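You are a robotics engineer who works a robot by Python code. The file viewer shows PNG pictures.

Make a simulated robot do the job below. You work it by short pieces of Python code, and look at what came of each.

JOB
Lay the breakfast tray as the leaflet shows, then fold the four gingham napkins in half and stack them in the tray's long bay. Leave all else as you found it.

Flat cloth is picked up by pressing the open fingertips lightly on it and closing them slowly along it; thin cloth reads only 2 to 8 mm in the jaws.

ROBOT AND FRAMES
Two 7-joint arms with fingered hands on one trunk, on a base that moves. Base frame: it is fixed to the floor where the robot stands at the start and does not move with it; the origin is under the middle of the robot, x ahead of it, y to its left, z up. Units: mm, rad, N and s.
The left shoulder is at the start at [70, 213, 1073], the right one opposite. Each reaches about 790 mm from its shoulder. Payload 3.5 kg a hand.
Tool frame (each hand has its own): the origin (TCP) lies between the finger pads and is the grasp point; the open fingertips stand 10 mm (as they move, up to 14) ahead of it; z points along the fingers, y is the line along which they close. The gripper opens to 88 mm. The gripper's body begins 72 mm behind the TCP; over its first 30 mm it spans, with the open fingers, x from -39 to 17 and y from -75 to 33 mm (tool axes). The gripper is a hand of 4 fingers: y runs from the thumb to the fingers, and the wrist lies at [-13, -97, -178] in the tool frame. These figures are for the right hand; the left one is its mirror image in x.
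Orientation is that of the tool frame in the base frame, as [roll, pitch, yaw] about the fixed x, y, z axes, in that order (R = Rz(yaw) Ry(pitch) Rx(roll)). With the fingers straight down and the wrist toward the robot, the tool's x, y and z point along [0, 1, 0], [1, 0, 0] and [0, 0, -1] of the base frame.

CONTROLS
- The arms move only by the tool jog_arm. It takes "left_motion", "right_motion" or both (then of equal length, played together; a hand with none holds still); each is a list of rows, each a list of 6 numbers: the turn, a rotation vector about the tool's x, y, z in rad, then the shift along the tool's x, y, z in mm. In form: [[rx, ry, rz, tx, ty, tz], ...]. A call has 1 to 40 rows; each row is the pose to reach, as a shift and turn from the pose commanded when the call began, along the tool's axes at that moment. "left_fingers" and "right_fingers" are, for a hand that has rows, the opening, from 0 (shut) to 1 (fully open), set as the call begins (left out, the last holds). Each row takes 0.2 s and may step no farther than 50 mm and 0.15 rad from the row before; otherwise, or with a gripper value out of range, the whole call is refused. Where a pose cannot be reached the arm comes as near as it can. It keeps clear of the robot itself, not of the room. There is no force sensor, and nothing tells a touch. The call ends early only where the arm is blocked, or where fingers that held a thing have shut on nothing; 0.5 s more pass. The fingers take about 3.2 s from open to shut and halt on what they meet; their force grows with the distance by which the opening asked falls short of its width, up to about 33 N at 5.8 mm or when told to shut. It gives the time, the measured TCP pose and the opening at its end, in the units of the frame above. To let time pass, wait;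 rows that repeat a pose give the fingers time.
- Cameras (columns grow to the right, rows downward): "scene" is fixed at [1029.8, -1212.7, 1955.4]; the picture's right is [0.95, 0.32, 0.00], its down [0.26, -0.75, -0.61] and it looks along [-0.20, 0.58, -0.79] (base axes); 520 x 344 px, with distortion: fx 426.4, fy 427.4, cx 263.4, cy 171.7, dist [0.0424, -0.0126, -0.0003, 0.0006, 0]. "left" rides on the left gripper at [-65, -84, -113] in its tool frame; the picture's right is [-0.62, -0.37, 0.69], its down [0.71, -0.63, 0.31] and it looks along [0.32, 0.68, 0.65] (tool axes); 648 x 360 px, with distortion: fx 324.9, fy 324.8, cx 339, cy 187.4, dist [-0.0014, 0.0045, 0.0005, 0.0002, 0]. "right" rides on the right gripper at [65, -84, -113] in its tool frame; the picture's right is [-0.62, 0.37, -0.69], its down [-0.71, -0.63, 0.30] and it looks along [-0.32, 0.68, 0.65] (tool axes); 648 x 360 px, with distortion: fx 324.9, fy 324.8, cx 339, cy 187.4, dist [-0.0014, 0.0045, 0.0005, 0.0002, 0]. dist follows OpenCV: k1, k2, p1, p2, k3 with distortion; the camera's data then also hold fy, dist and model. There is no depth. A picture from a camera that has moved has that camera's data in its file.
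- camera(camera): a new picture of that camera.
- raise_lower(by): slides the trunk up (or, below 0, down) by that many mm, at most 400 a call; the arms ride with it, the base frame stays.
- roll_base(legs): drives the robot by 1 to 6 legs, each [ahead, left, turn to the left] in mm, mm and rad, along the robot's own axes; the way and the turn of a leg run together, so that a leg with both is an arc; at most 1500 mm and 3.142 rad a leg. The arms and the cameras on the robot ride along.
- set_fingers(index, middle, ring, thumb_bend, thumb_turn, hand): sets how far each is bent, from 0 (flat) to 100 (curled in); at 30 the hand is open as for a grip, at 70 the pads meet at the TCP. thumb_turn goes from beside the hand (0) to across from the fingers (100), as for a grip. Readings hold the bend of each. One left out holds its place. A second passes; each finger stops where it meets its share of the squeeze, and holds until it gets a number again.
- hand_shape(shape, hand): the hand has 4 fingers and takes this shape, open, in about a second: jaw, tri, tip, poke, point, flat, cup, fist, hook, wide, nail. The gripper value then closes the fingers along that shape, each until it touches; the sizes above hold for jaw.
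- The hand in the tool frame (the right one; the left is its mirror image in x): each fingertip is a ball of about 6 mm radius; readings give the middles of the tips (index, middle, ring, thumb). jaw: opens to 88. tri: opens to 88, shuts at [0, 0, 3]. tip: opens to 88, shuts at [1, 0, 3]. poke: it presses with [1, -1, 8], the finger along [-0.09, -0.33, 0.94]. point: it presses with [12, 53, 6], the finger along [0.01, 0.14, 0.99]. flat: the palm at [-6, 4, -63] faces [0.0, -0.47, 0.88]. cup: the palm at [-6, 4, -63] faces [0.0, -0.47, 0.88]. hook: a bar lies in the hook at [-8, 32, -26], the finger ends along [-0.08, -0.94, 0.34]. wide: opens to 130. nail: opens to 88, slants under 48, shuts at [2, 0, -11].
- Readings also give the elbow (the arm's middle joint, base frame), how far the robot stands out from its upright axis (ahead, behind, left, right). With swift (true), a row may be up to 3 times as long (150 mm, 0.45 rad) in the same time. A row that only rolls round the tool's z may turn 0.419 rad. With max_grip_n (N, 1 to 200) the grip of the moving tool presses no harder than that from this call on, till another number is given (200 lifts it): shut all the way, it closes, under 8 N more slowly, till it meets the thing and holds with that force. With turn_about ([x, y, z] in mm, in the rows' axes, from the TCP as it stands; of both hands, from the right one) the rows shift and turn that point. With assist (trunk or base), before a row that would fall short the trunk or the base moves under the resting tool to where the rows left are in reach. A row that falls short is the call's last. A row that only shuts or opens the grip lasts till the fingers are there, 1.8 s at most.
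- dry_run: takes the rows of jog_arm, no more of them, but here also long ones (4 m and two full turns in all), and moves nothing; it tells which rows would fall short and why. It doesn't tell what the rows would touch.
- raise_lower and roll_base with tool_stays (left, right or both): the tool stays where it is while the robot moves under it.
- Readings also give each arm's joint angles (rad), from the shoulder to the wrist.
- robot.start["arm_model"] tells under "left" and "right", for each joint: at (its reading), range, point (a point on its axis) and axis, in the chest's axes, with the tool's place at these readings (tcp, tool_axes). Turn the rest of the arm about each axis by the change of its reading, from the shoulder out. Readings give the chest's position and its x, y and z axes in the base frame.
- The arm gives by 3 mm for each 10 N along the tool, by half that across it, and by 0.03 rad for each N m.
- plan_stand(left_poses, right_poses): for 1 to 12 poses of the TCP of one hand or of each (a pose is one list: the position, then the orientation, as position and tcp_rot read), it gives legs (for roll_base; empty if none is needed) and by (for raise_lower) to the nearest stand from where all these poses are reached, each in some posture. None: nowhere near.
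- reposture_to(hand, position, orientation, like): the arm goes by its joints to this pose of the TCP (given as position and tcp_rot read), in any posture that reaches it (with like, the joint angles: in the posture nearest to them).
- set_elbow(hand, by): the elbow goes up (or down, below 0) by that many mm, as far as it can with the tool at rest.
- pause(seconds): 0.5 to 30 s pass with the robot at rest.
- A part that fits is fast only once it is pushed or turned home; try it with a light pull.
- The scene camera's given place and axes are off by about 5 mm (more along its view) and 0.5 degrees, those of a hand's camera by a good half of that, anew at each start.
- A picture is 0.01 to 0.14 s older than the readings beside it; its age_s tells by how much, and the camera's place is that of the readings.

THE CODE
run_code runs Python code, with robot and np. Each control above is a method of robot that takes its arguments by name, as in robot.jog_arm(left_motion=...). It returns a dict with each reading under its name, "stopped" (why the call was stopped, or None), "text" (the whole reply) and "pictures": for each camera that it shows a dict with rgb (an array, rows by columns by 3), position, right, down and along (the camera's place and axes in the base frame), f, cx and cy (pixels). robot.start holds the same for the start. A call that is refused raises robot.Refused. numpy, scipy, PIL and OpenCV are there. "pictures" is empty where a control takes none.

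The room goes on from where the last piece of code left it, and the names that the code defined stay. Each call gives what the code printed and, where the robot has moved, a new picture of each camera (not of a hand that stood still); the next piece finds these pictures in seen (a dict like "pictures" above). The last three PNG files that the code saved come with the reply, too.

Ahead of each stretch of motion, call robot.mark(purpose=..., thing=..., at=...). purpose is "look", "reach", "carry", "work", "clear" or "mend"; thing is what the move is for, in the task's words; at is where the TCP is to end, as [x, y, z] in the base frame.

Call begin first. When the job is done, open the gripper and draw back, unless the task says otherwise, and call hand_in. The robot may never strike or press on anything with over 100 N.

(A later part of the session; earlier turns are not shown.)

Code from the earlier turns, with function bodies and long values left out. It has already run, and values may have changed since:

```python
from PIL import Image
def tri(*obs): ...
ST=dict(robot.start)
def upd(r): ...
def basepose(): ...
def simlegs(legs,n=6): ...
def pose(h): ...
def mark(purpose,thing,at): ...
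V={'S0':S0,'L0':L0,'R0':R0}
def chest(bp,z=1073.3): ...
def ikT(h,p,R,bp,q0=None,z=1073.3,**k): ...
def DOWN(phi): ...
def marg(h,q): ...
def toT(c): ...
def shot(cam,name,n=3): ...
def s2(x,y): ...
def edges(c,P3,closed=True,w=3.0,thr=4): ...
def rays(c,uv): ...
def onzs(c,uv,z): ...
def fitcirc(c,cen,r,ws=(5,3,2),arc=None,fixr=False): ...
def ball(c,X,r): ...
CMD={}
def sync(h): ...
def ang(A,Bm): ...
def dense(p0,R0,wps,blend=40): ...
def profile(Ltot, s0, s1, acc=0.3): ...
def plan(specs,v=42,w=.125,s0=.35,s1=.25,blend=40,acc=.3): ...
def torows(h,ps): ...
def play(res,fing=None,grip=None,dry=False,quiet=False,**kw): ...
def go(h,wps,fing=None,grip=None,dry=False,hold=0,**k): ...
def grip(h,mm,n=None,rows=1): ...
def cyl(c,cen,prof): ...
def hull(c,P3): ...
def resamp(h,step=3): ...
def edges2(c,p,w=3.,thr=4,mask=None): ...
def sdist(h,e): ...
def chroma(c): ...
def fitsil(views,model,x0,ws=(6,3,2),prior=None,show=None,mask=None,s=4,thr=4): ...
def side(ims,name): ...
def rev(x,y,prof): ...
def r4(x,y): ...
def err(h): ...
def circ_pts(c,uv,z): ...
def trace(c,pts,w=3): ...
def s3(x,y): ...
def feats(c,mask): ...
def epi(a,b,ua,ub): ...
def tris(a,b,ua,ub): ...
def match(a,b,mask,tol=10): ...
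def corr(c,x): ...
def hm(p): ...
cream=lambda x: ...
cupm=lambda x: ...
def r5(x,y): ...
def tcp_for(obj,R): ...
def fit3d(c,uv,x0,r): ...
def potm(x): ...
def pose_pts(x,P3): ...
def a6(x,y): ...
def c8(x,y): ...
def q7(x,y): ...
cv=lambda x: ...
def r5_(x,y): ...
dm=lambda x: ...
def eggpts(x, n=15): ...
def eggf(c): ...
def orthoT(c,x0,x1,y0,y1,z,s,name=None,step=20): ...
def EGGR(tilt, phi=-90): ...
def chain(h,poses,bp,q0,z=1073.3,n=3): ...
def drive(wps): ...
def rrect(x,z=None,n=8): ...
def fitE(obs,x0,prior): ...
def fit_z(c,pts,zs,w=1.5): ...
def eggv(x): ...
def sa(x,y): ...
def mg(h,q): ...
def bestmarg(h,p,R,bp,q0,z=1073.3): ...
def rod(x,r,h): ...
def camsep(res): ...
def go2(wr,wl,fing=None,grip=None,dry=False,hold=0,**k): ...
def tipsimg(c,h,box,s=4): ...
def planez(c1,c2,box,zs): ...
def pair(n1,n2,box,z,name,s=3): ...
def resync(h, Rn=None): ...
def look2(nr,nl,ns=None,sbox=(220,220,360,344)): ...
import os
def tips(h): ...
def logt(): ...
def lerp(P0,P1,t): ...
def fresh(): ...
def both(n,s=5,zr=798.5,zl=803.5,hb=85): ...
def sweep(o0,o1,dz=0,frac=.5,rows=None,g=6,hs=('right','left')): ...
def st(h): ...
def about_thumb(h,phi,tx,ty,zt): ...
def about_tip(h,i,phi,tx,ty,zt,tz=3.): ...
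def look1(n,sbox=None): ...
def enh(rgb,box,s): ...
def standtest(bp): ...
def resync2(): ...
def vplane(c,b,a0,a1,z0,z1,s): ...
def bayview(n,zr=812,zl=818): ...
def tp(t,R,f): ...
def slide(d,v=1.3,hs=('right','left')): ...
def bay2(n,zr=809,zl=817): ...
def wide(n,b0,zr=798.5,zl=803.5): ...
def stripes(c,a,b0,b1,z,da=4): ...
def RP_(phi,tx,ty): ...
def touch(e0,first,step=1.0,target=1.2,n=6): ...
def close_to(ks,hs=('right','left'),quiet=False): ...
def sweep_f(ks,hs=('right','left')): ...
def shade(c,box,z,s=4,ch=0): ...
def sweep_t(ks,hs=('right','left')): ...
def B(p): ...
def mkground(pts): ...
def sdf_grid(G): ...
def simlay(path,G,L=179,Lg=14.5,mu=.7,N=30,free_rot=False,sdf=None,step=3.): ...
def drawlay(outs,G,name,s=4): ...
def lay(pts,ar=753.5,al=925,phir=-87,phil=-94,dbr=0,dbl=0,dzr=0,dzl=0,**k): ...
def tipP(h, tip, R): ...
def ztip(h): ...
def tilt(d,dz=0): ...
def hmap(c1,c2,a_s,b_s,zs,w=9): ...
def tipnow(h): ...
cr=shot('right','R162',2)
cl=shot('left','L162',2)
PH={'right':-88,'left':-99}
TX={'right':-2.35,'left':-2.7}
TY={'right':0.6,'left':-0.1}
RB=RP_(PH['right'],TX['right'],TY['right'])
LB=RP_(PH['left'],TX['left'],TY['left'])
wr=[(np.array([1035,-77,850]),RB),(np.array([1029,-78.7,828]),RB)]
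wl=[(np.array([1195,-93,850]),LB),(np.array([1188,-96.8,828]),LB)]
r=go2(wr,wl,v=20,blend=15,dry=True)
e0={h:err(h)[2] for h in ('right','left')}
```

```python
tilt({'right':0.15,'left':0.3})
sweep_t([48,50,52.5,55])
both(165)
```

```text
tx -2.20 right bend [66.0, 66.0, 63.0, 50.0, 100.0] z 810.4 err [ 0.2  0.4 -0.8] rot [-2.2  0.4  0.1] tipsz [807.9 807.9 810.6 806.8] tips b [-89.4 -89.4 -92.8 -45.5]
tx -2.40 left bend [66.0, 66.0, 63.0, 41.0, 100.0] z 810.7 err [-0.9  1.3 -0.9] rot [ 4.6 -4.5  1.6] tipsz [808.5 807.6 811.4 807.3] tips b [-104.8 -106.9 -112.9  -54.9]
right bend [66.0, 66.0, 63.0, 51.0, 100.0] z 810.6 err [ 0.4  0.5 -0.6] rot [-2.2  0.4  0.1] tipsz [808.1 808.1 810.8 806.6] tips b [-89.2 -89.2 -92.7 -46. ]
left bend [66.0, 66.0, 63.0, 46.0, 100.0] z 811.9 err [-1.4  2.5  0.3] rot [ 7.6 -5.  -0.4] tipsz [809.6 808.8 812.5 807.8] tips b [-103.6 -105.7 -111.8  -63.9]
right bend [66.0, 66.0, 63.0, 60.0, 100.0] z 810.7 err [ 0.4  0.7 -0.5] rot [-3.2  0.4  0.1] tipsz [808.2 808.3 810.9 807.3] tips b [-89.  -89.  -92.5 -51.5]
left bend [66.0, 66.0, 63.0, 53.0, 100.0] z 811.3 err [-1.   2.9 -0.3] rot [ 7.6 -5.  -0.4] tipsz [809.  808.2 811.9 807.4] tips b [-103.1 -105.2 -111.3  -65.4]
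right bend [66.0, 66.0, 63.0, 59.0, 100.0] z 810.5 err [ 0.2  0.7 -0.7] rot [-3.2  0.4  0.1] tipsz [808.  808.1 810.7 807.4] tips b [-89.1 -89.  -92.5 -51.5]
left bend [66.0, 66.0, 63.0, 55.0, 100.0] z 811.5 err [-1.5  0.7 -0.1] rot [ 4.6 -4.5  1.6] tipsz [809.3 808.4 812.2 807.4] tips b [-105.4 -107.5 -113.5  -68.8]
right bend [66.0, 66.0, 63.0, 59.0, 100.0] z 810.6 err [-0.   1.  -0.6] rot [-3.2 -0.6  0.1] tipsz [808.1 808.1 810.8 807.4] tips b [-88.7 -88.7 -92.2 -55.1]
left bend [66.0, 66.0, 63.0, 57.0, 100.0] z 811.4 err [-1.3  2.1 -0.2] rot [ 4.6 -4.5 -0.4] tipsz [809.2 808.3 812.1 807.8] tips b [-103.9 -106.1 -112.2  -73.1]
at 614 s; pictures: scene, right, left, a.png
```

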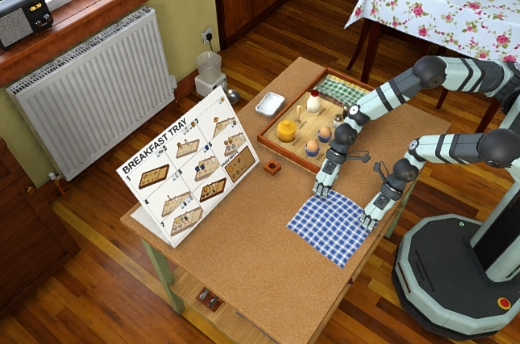

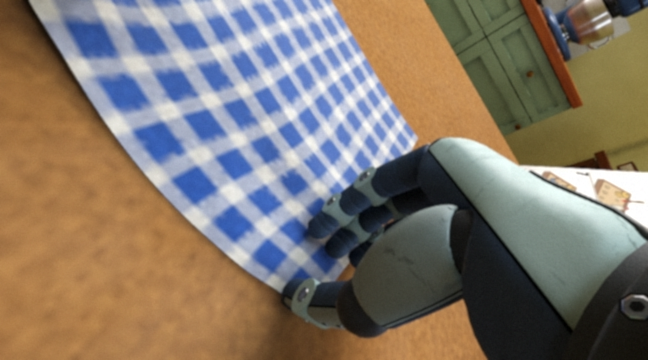

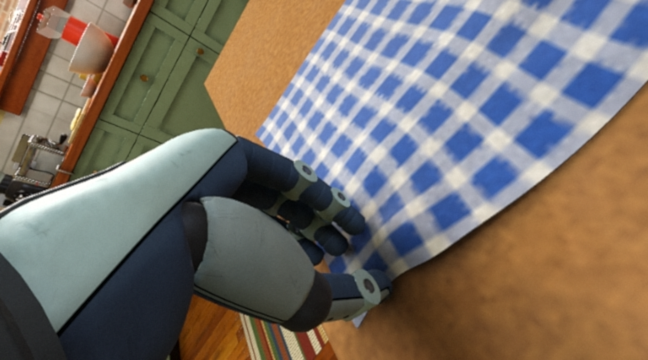

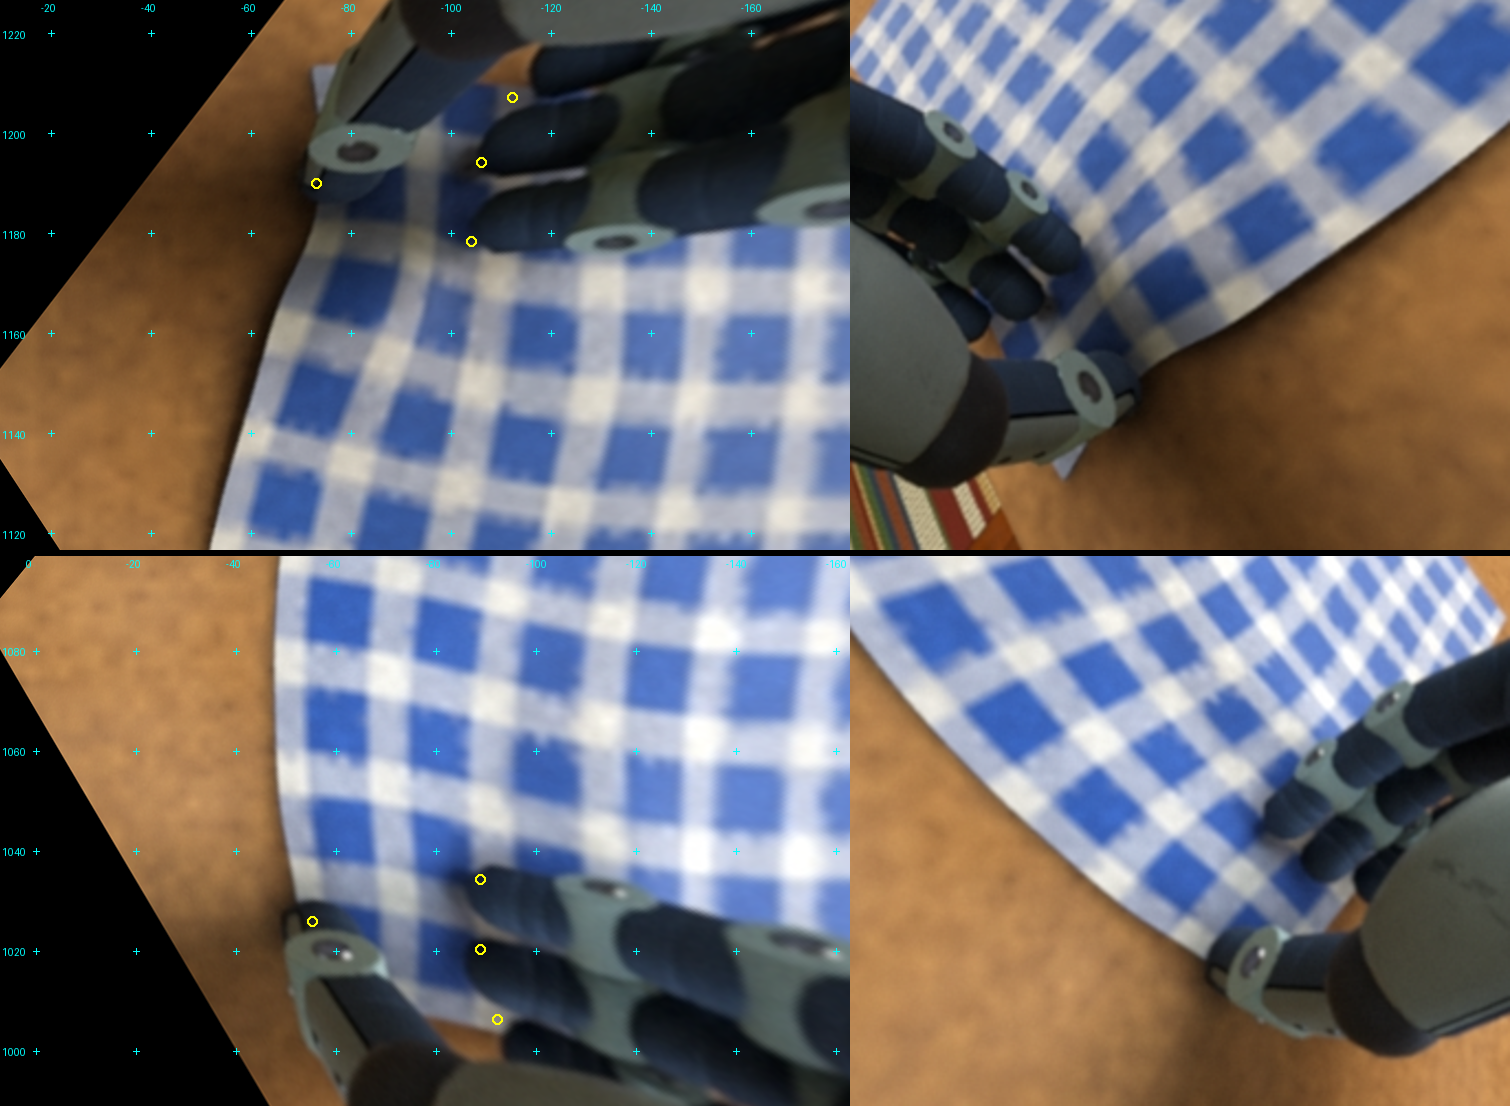

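```python
for h in ('right','left'): upd(robot.set_fingers(index=59,middle=59,ring=58,hand=h))
res={}
for h,d in (('right',1.4),('left',1.3)):
    th=np.array(ST[h+'_fingertips'][3]);th[2]=3.;zt=(CMD[h][0]+CMD[h][1]@th)[2]
    TX[h]+=d;res[h]=[about_thumb(h,PH[h],TX[h],TY[h],zt+0.05)]
play(res,quiet=True);st('right');st('left')
sweep_t([57,59.5,62])
both(166)
```

```text
right bend [59.0, 59.0, 57.0, 57.0, 100.0] z 810.4 err [ 0.3  1.  -0.3] rot [-1.4 -5.6  0.4] tipsz [807.3 807.4 810.4 807.8] tips b [-94.9 -95.9 -99.6 -55.1]
left bend [59.0, 59.0, 57.0, 60.0, 100.0] z 811.3 err [-1.   2.3  0.3] rot [ 5.6 -0.6 -1.5] tipsz [808.5 808.3 811.4 807.9] tips b [-111.3 -114.4 -117.8  -73.5]
right bend [59.0, 59.0, 57.0, 57.0, 100.0] z 810.4 err [ 0.4  1.1 -0.3] rot [-3.4 -5.7  0.3] tipsz [807.3 807.5 810.4 807.8] tips b [-94.9 -95.9 -99.5 -55.1]
left bend [60.0, 59.0, 57.0, 56.0, 100.0] z 810.6 err [-1.3  1.4 -0.4] rot [ 5.3 -2.6 -1.5] tipsz [807.8 807.7 810.8 808.7] tips b [-112.2 -115.3 -118.7  -73.7]
right bend [59.0, 59.0, 57.0, 58.0, 100.0] z 810.4 err [ 0.4  0.9 -0.3] rot [-1.4 -5.6  0.4] tipsz [807.3 807.4 810.4 808.3] tips b [-95.  -96.  -99.6 -59.1]
left bend [60.0, 59.0, 57.0, 57.0, 100.0] z 810.6 err [-1.2  1.8 -0.4] rot [ 3.3 -2.3 -1.5] tipsz [807.9 807.7 810.8 808.6] tips b [-111.9 -115.  -118.4  -76.2]
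right bend [59.0, 59.0, 57.0, 61.0, 100.0] z 810.5 err [ 0.3  1.1 -0.2] rot [-1.4 -5.6  0.4] tipsz [807.4 807.5 810.5 806.5] tips b [-94.8 -95.8 -99.5 -60.4]
left bend [60.0, 59.0, 57.0, 62.0, 100.0] z 811.2 err [-1.6  2.4  0.2] rot [ 5.3 -2.6 -1.5] tipsz [808.4 808.3 811.4 807.7] tips b [-111.2 -114.4 -117.7  -77.8]
at 625 s; pictures: scene, a.png
```

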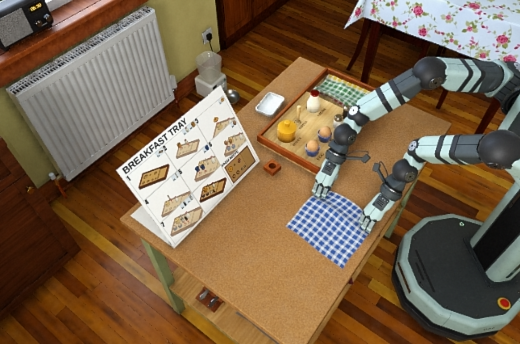

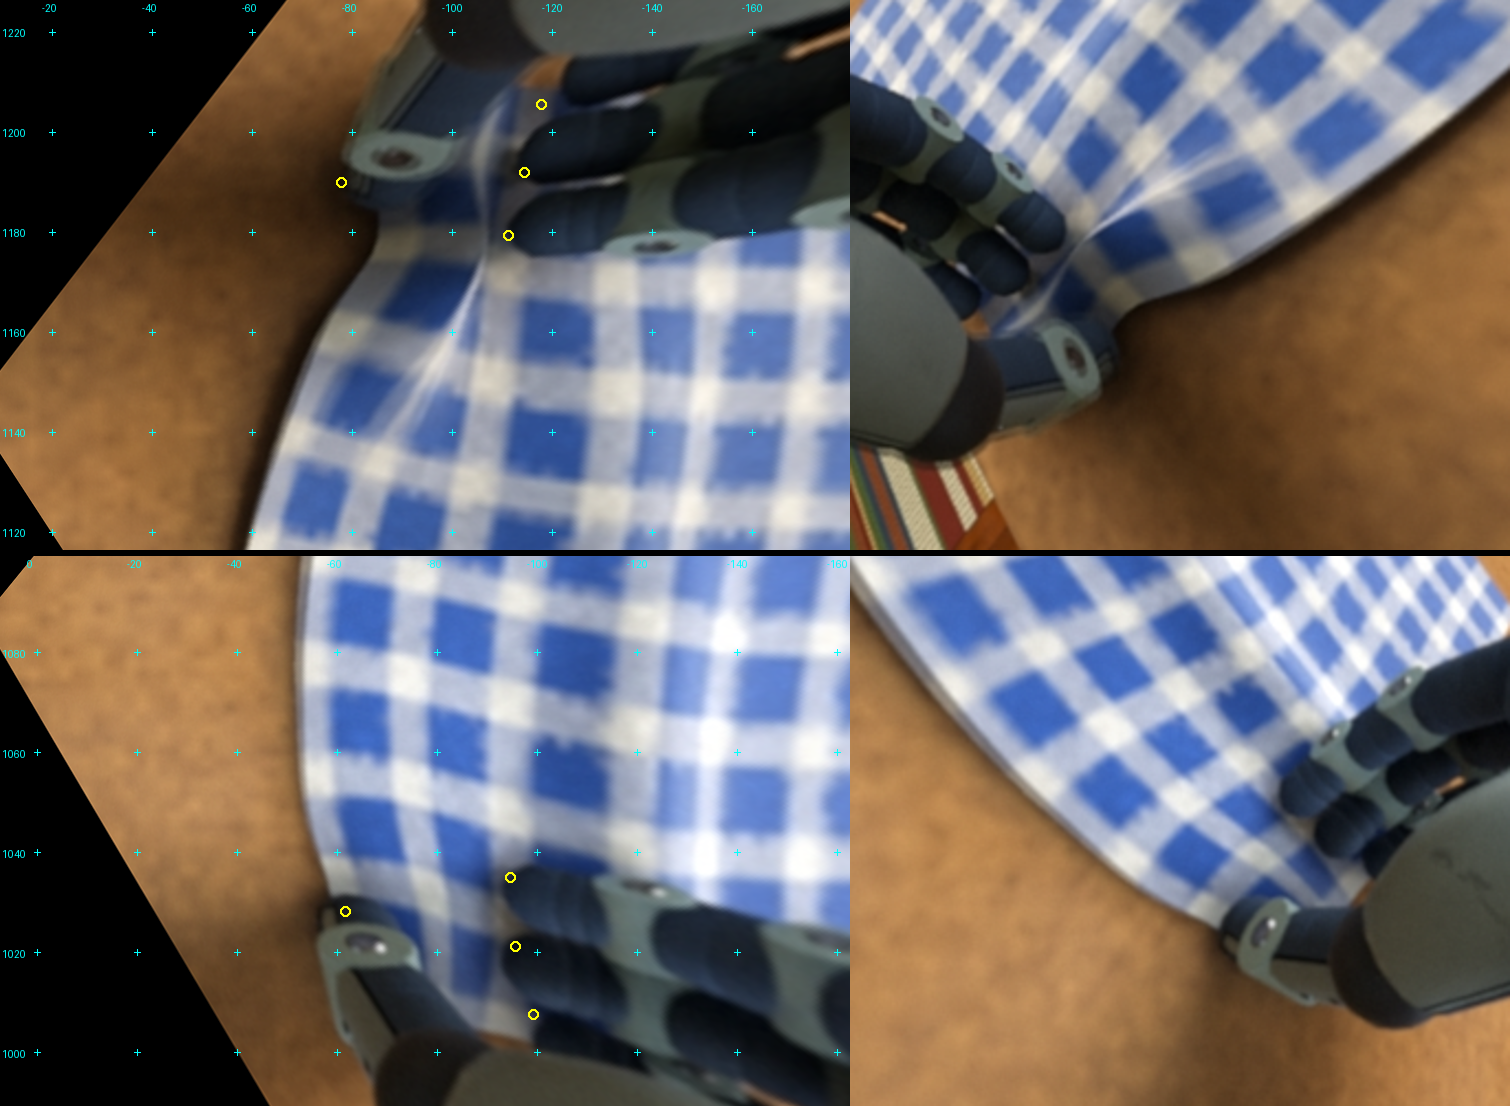

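```python
sweep_t([64.5,67,69.5])
sweep_f([63,67])
both(167)
```

```text
right bend [59.0, 59.0, 57.0, 64.0, 100.0] z 810.7 err [ 0.3  1.1 -0. ] rot [-1.4 -5.6  0.4] tipsz [807.6 807.7 810.7 807.7] tips b [-94.8 -95.8 -99.5 -63.2]
left bend [60.0, 60.0, 57.0, 62.0, 100.0] z 810.7 err [-1.5  1.9 -0.3] rot [ 3.3 -2.3 -1.5] tipsz [808.  807.8 810.9 808.9] tips b [-111.7 -114.9 -118.2  -81.6]
right bend [59.0, 59.0, 57.0, 66.0, 100.0] z 810.3 err [ 0.3  1.  -0.4] rot [-1.4 -5.6  0.4] tipsz [807.2 807.3 810.3 808.8] tips b [-94.9 -95.9 -99.6 -68. ]
left bend [60.0, 60.0, 57.0, 65.0, 100.0] z 810.7 err [-1.5  1.9 -0.3] rot [ 3.3 -2.3 -1.5] tipsz [808.  807.8 810.9 808.8] tips b [-111.7 -114.9 -118.2  -85.3]
right bend [59.0, 59.0, 57.0, 68.0, 100.0] z 810.5 err [ 0.3  1.1 -0.2] rot [-1.4 -5.6  0.4] tipsz [807.4 807.5 810.5 808.3] tips b [-94.8 -95.8 -99.5 -70. ]
left bend [60.0, 60.0, 57.0, 68.0, 100.0] z 810.8 err [-1.5  1.9 -0.2] rot [ 3.3 -2.3 -1.5] tipsz [808.1 807.9 811.  808.8] tips b [-111.7 -114.9 -118.2  -87.2]
right bend [64.0, 62.0, 63.0, 68.0, 100.0] z 810.5 err [ 0.3  1.  -0.2] rot [-3.4 -5.7  0.3] tipsz [807.6 807.3 810.6 808.3] tips b [-90.8 -92.8 -92.8 -70.1]
left bend [63.0, 63.0, 63.0, 67.0, 100.0] z 810.8 err [-1.3  1.4 -0.2] rot [ 5.3 -2.6 -1.5] tipsz [807.9 807.6 810.6 809.1] tips b [-108.3 -110.8 -112.8  -86.5]
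right bend [66.0, 65.0, 67.0, 68.0, 100.0] z 810.5 err [ 0.5  0.4 -0.2] rot [-3.4 -5.7  0.3] tipsz [807.8 806.2 810.  808.3] tips b [-88.6 -89.5 -89.  -70.8]
left bend [68.0, 65.0, 66.0, 68.0, 100.0] z 811.1 err [-1.4  0.6  0.1] rot [ 1.3 -2.  -1.5] tipsz [807.8 808.  811.4 809. ] tips b [-104.5 -108.7 -109.8  -87.7]
at 635 s; pictures: scene, right, left, a.png
```

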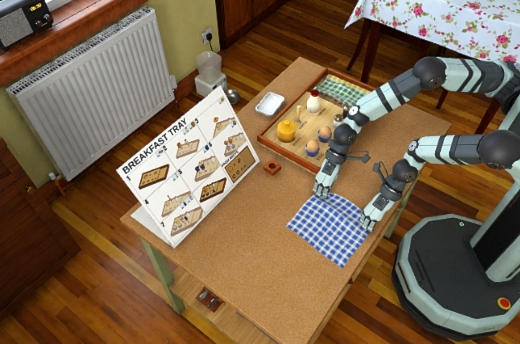

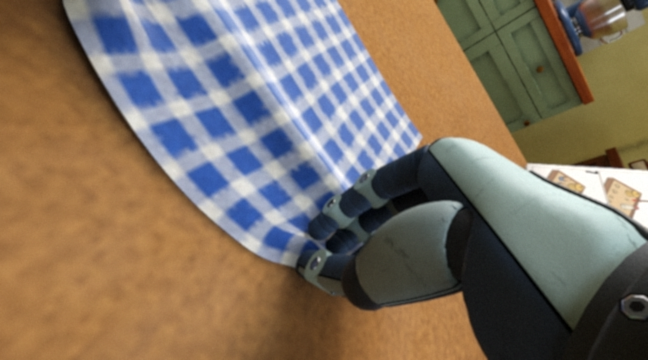

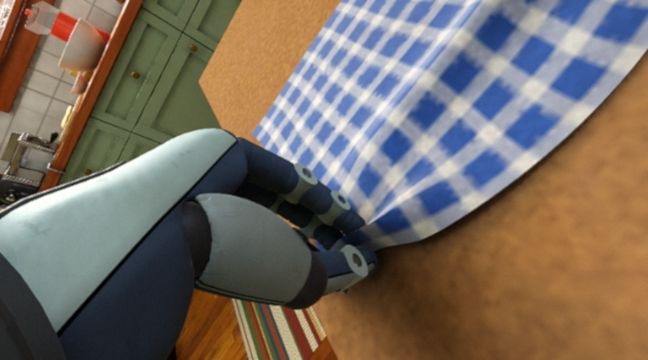

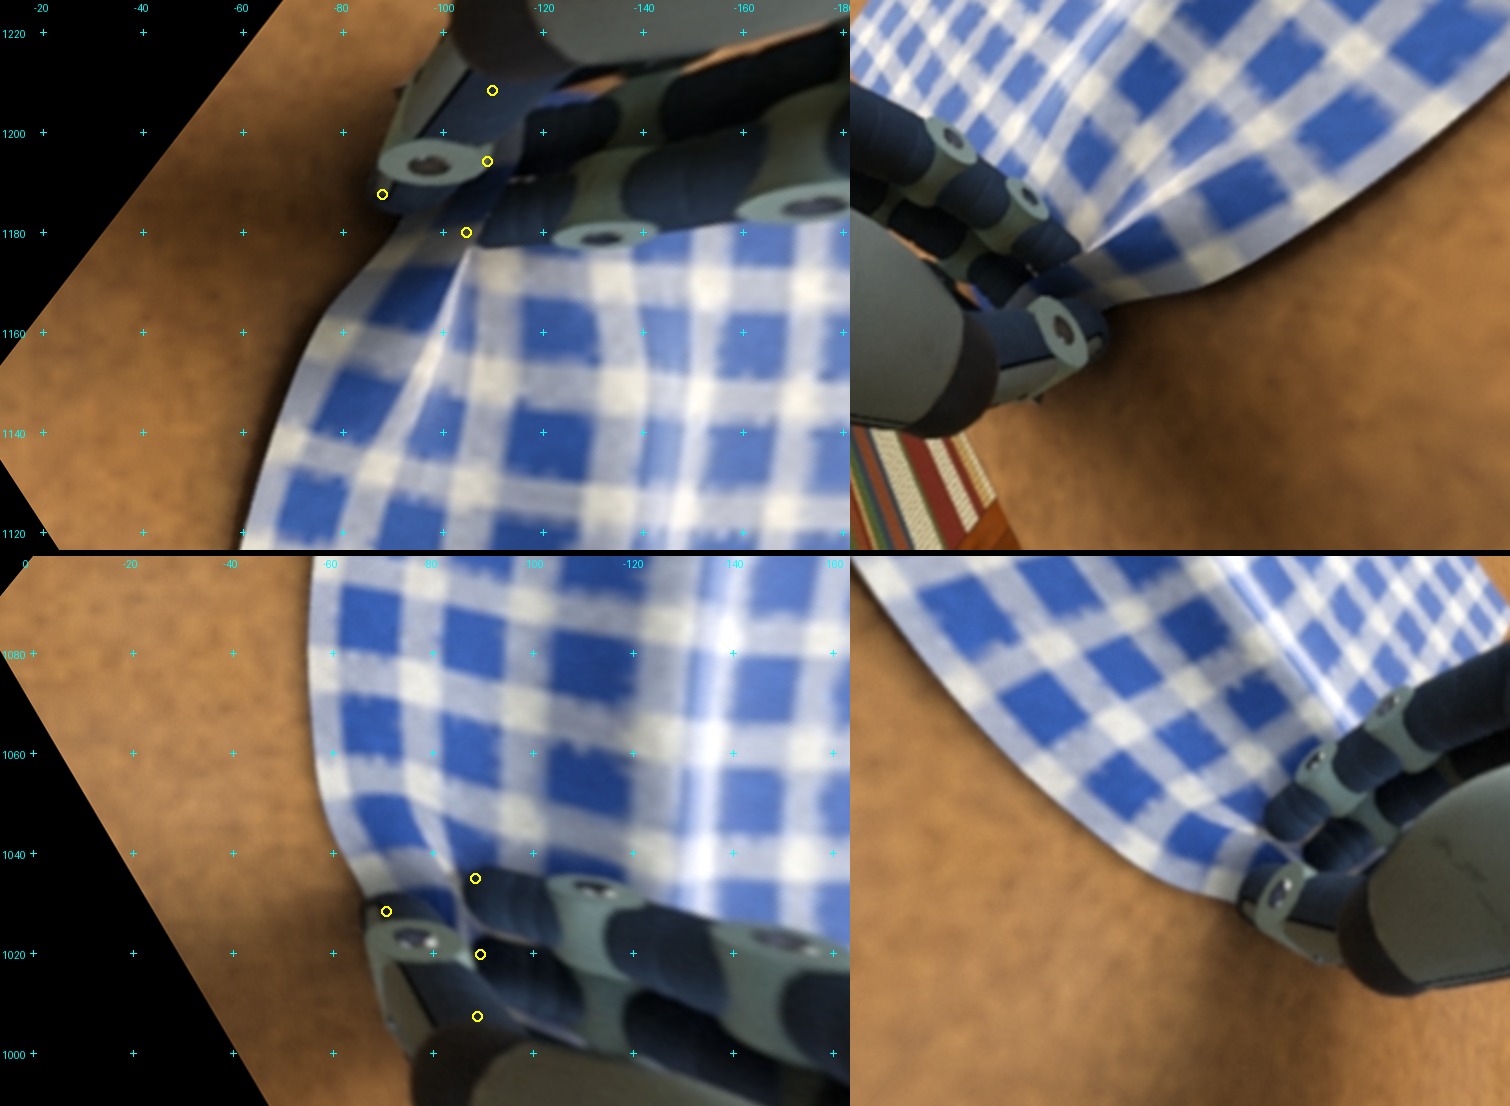

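```python
play({h:[(CMD[h][0]+[0,0,0.7],CMD[h][1])] for h in ('right','left')},grip=12,quiet=True)
close_to([70,73])
mark('carry','blue napkin',[1029,-84,842])
RB=RP_(-87,0,0);LB=RP_(-97,0,0)
go2([(np.array([1029,-80,825]),RB),(np.array([1029,-84,842]),RB)],[(np.array([1188,-97,825]),LB),(np.array([1188,-99,842]),LB)],v=7,blend=6)
look1(168)
```

```text
right bend [67.0, 68.0, 70.0, 69.0, 100.0] z 811.5 err [0.3 0.1 0.1] rot [-3.4 -5.7  0.3] tipsz [807.2 807.1 811.2 808.1] tips b [-85.9 -87.4 -85.5 -70.2]
left bend [70.0, 68.0, 70.0, 68.0, 100.0] z 811.2 err [-1.3  1.4 -0.5] rot [ 3.3 -2.3 -1.5] tipsz [808.2 808.6 811.2 809.2] tips b [-100.8 -104.  -104.6  -86.9]
right bend [70.0, 71.0, 73.0, 69.0, 100.0] z 811.6 err [0.3 0.3 0.2] rot [-1.4 -5.6  0.4] tipsz [809.1 809.6 815.8 810.1] tips b [-84.5 -84.2 -80.5 -71.2]
left bend [70.0, 71.0, 73.0, 69.0, 100.0] z 810.7 err [-1.4  1.9 -1. ] rot [ 5.3 -2.6 -1.5] tipsz [807.7 809.4 813.1 808.5] tips b [-100.3 -100.5  -98.8  -87.5]
right t=640.6 at [1028.7  -83.2  841. ] err [-0.3  0.8 -1. ] rot err mrad [-4.5 -2.2  2.1] open 0.0
left t=640.6 at [1186.9  -97.3  841.2] err [-1.1  1.7 -0.8] rot err mrad [ 5.7 -7.8 -3.4] open 0.0
at 641 s; pictures: scene, right, left, a.png
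```

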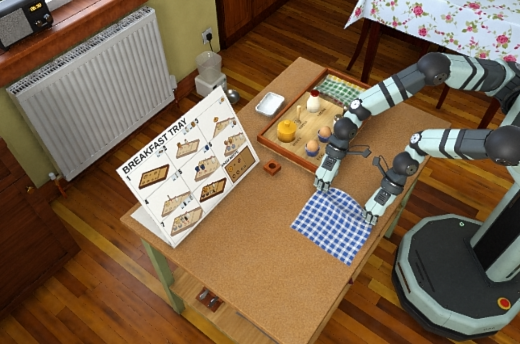

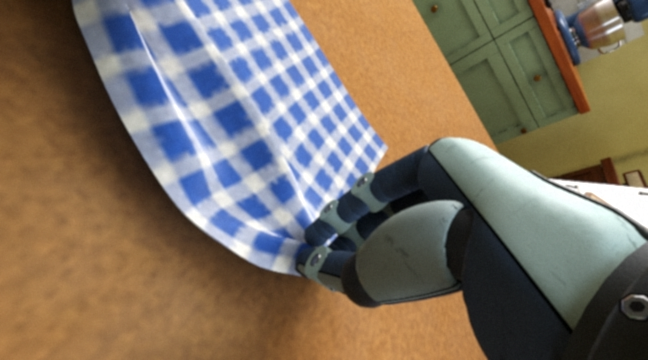

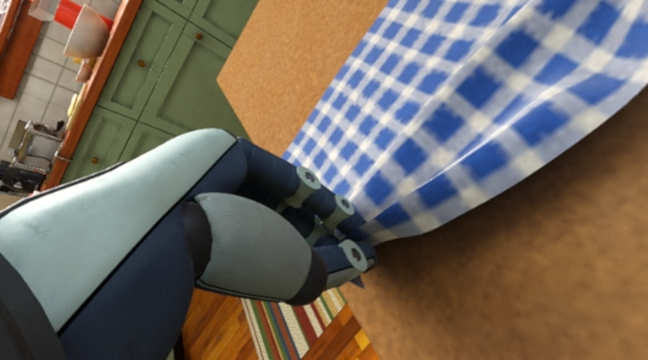

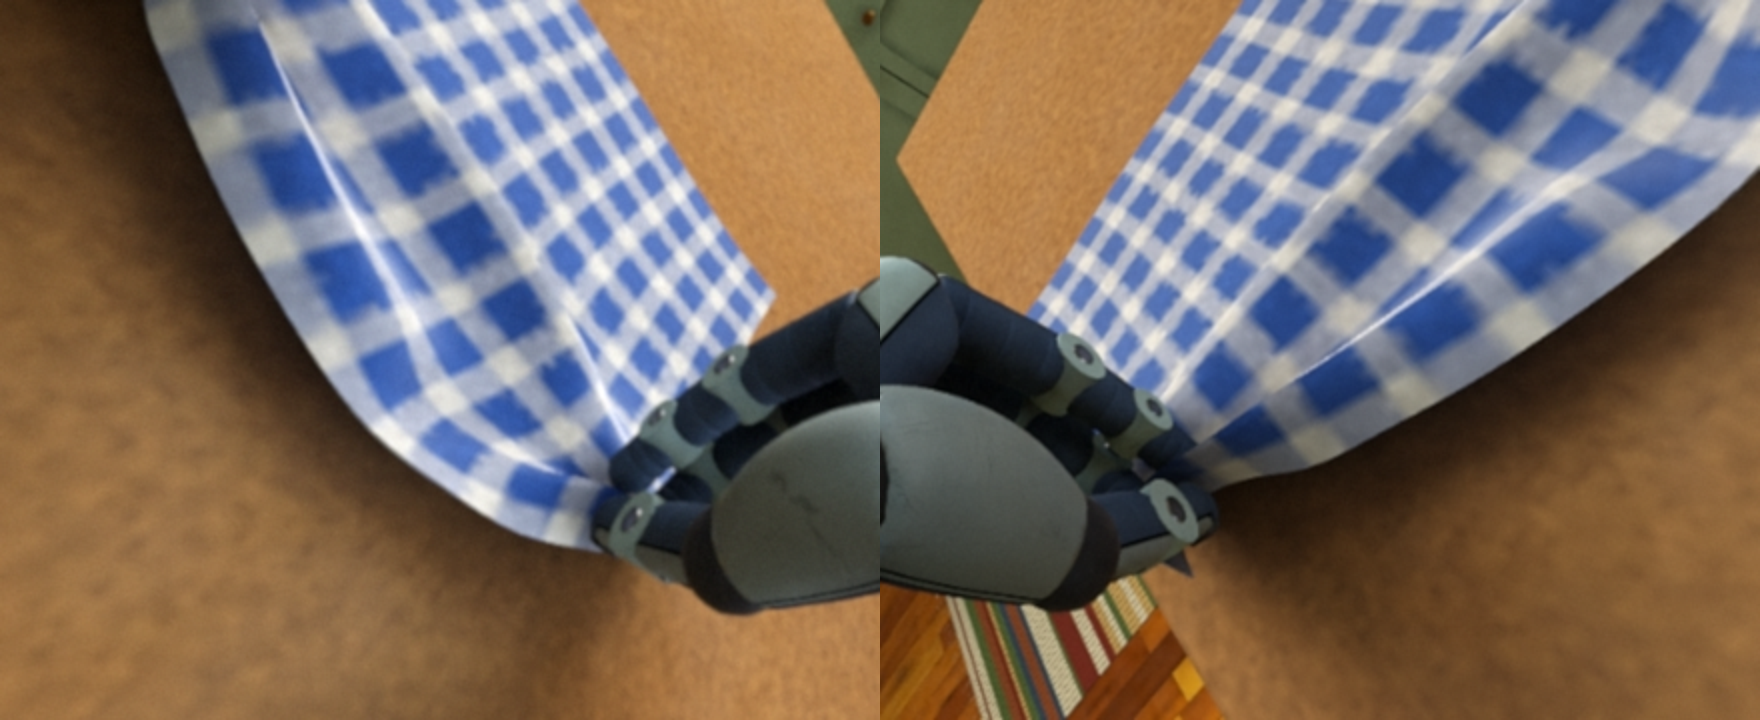

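```python
RB=RP_(-86,0,0);LB=RP_(-95,0,0)
wr=[(np.array([1029,-108,930]),RB),(np.array([1036,-100,1015]),RB),(np.array([1080,-48,1048]),RB)]
wl=[(np.array([1190,-116,930]),LB),(np.array([1199,-103,1015]),LB),(np.array([1243,-48,1048]),LB)]
r=go2(wr,wl,v=14,blend=30,dry=True)
if 'every row is in reach' in r['text']:
    mark('carry','blue napkin',[1080,-48,1048])
    go2(wr,wl,v=14,blend=30)
    look1(169,(300,100,440,260))
```

```text
21 rows: every row is in reach
left fingertips at the last pose, as now bent (base frame): [[1162.0, -422.0, 1044.0], [1177.0, -424.0, 1047.0], [1189.0, -428.0, 1051.0], [1171.0, -413.0, 1045.0]]
right fingertips at the last pose, as now bent (base frame): [[1020.0, -376.0, 1044.0], [1006.0, -371.0, 1045.0], [994.0, -366.0, 1051.0], [1018.0, -363.0, 1045.0]]
right t=645.2 at [1079.5  -47.1 1047. ] err [-0.5  0.9 -1. ] rot err mrad [-1.5 -1.1  3.6] open 0.0
left t=645.2 at [1240.7  -47.7 1047.7] err [-2.3  0.3 -0.3] rot err mrad [ 6.1 -5.5  3.7] open 0.0
at 646 s; pictures: scene, right, left, a.png, d.png
```

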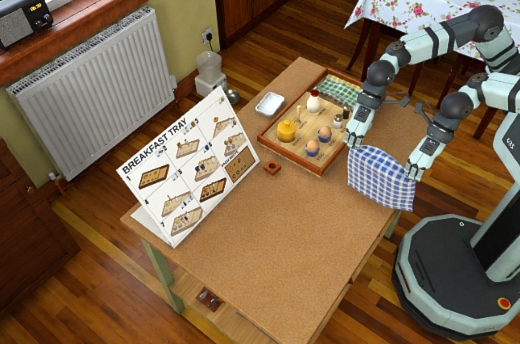

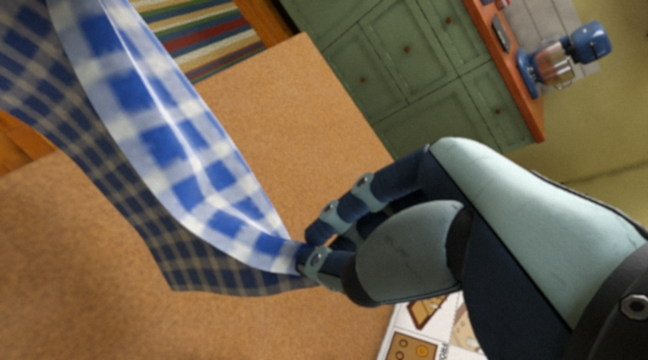

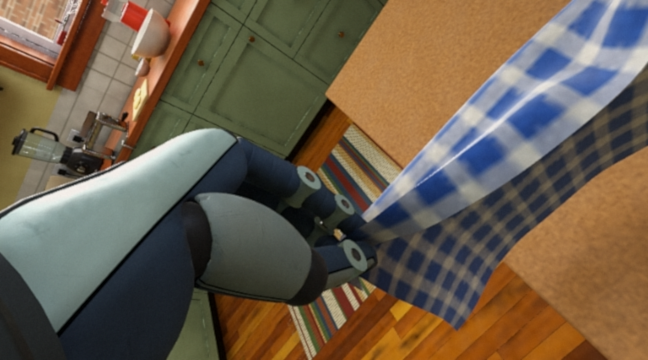

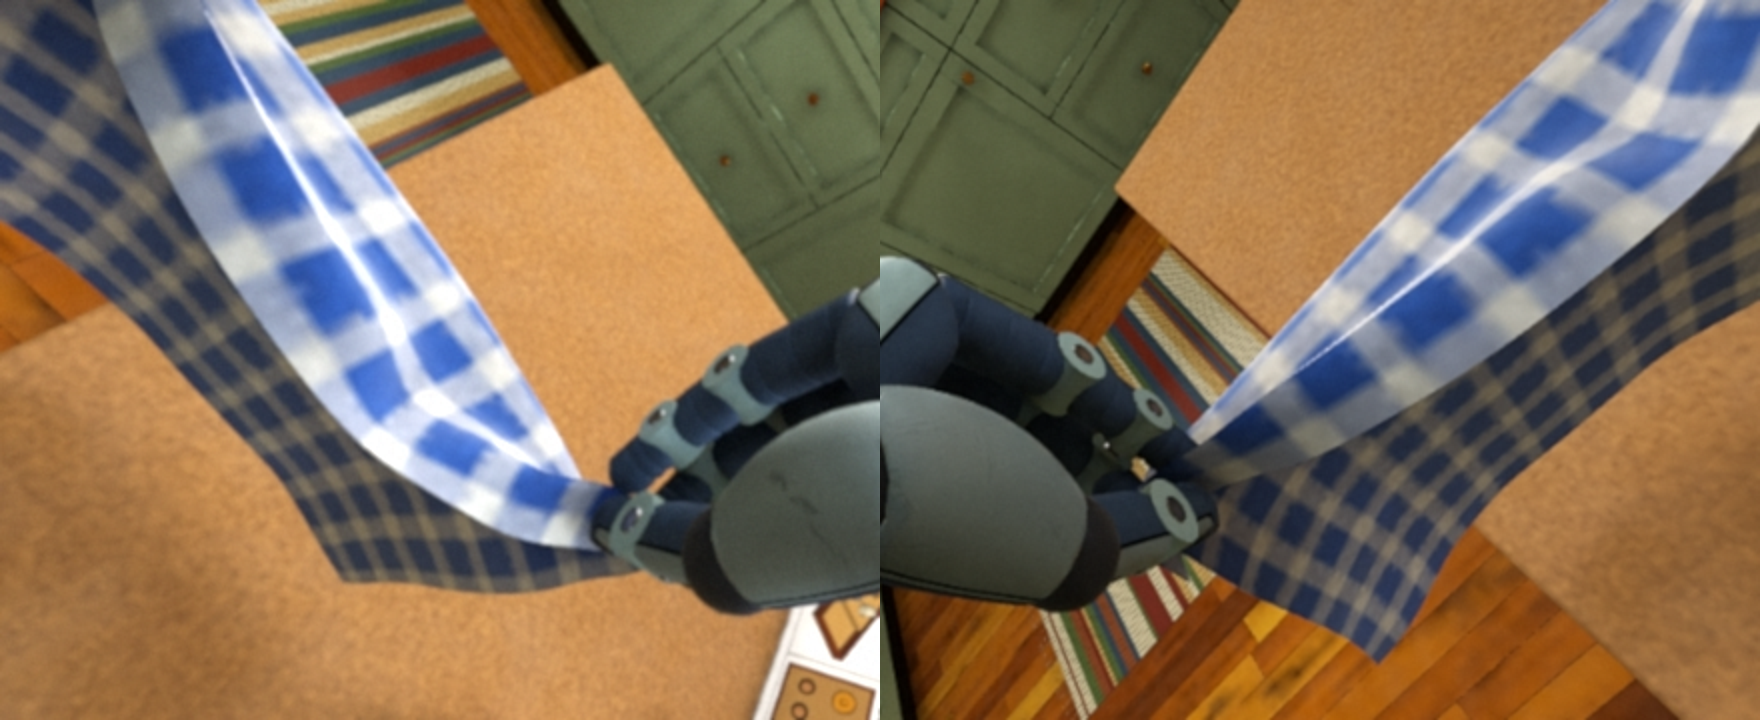

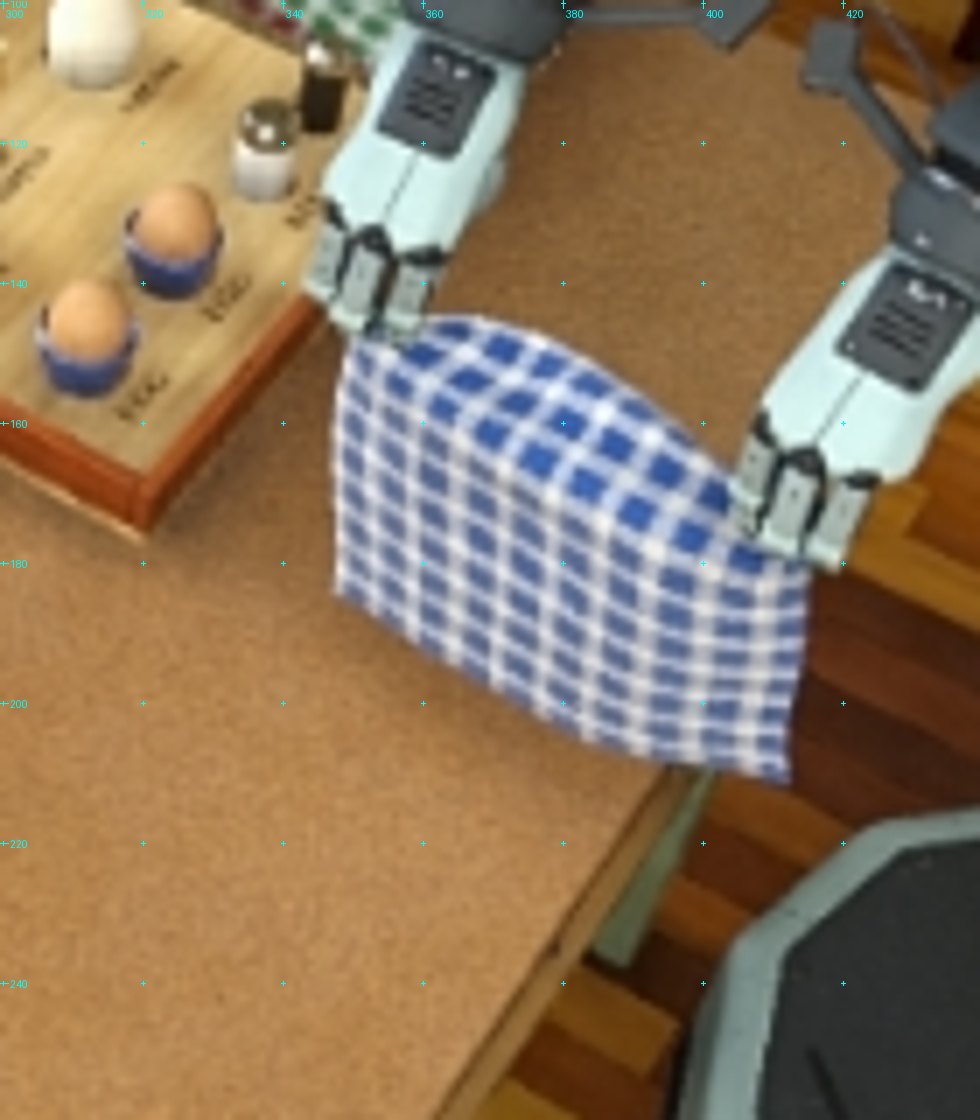

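```python
S=V['S169'];cr=V['R169'];cl=V['L169']
print('blue R',tri((S,347.5,184.2),(cr,171.5,290.5)))
print('blue L',tri((S,412,211.2),(cl,457,331.5)))
mark('carry','blue napkin',[749,401,1048])
drive([(1533,520,-133.8),(1484,665,-133.8),(1400,747,-133.8),(1203,783,-133.8)]);resync2()
print(pose('right')[0],pose('left')[0])
look1(170,(280,0,420,140))
```

```text
blue R (array([1083.5,  -42.6,  858.6]), [2.137577484867962, 2.1375774848684514])
blue L (array([1290.5,  -37.9,  885.5]), [2.934198521893055, 2.9341985218934976])
t 651.0 base [1200.1  783.6 -133.8] {'left': (array([-1.4, -0.5, -1.6]), np.float64(0.011)), 'right': (array([ 0.2,  0.6, -1.7]), np.float64(0.006))}
[ 743.7  403.8 1046.3] [ 905.1  402.7 1046.4]
at 652 s; pictures: scene, right, left, a.png, d.png
```

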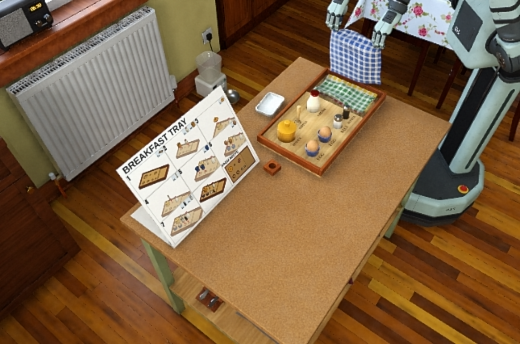

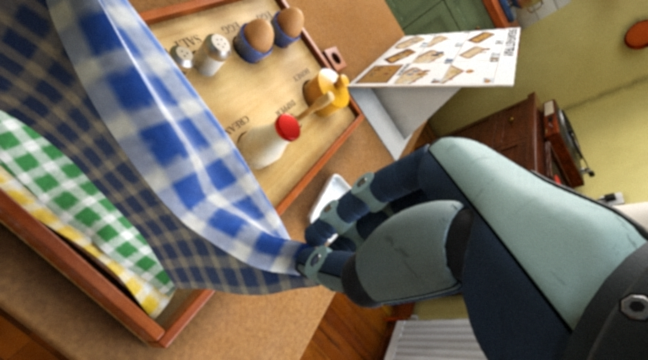

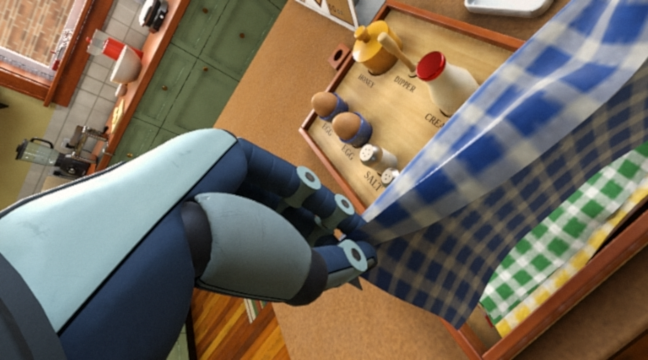

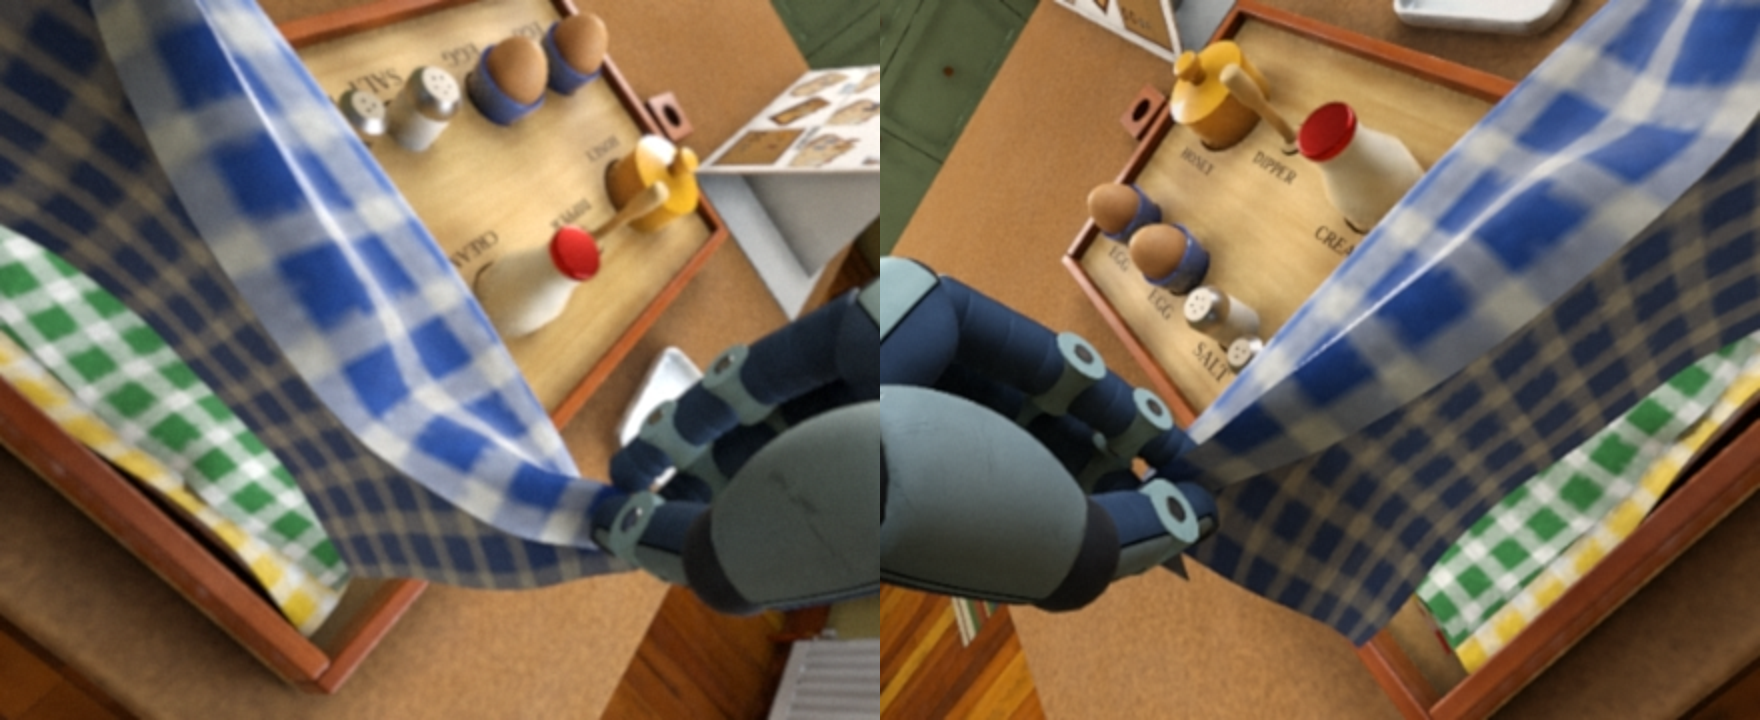

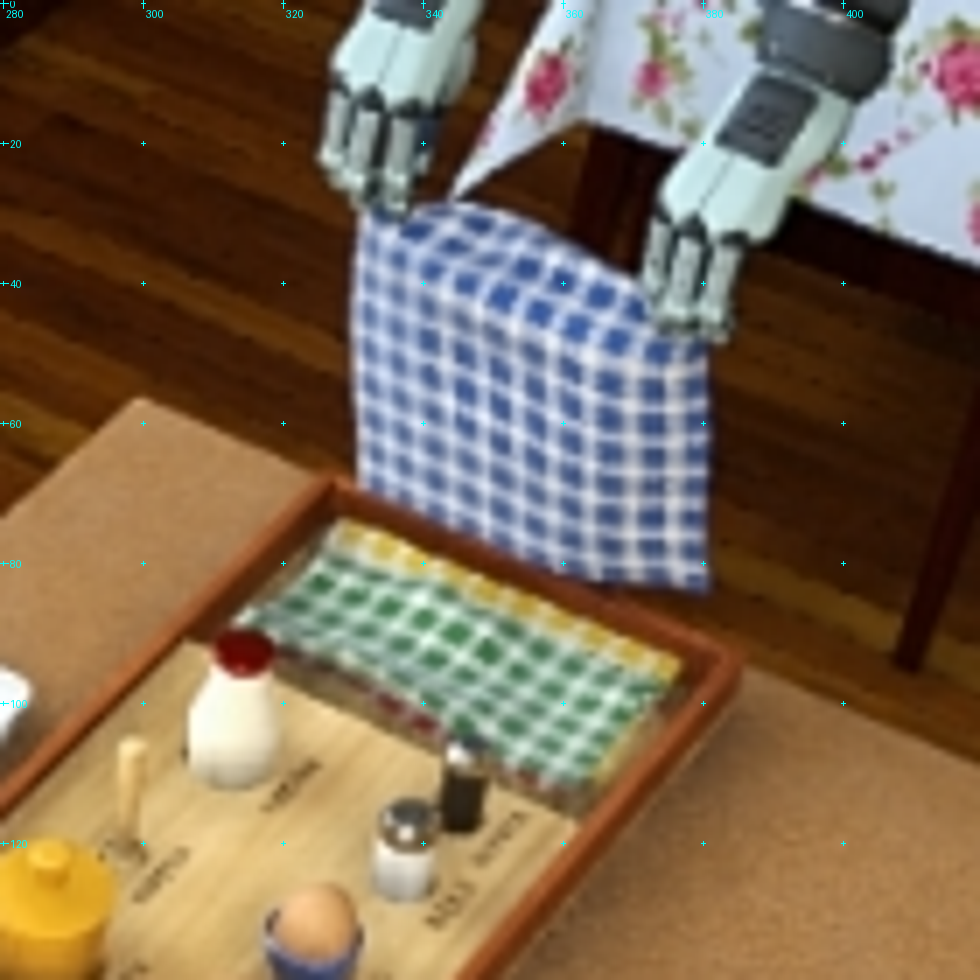

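```python
S=V['S170'];cr=V['R170'];cl=V['L170']
print('blue R',tri((S,330.6,67.6),(cr,176,288)))
print('blue L',tri((S,380.6,84),(cl,448,323.5)))
go2([(np.array([755,412,1041]),RB)],[(np.array([915,412,1020]),LB)],v=7)
upd(robot.pause(seconds=0.6))
look1(171,(280,0,420,140))
```

```text
blue R (array([749.3, 408.2, 870.3]), [1.639254663657309, 1.639254663657255])
blue L (array([958.6, 407.3, 892.1]), [4.901869840870087, 4.901869840870157])
right t=654.3 at [ 755.7  411.9 1040.6] err [ 0.7 -0.1 -0.4] rot err mrad [-0.6 -0.   6.6] open 0.0
left t=654.3 at [ 915.   412.  1019.4] err [-0.   0.  -0.6] rot err mrad [ 6.1 -5.5  4.7] open 0.0
at 655 s; pictures: scene, right, left, a.png, d.png
```

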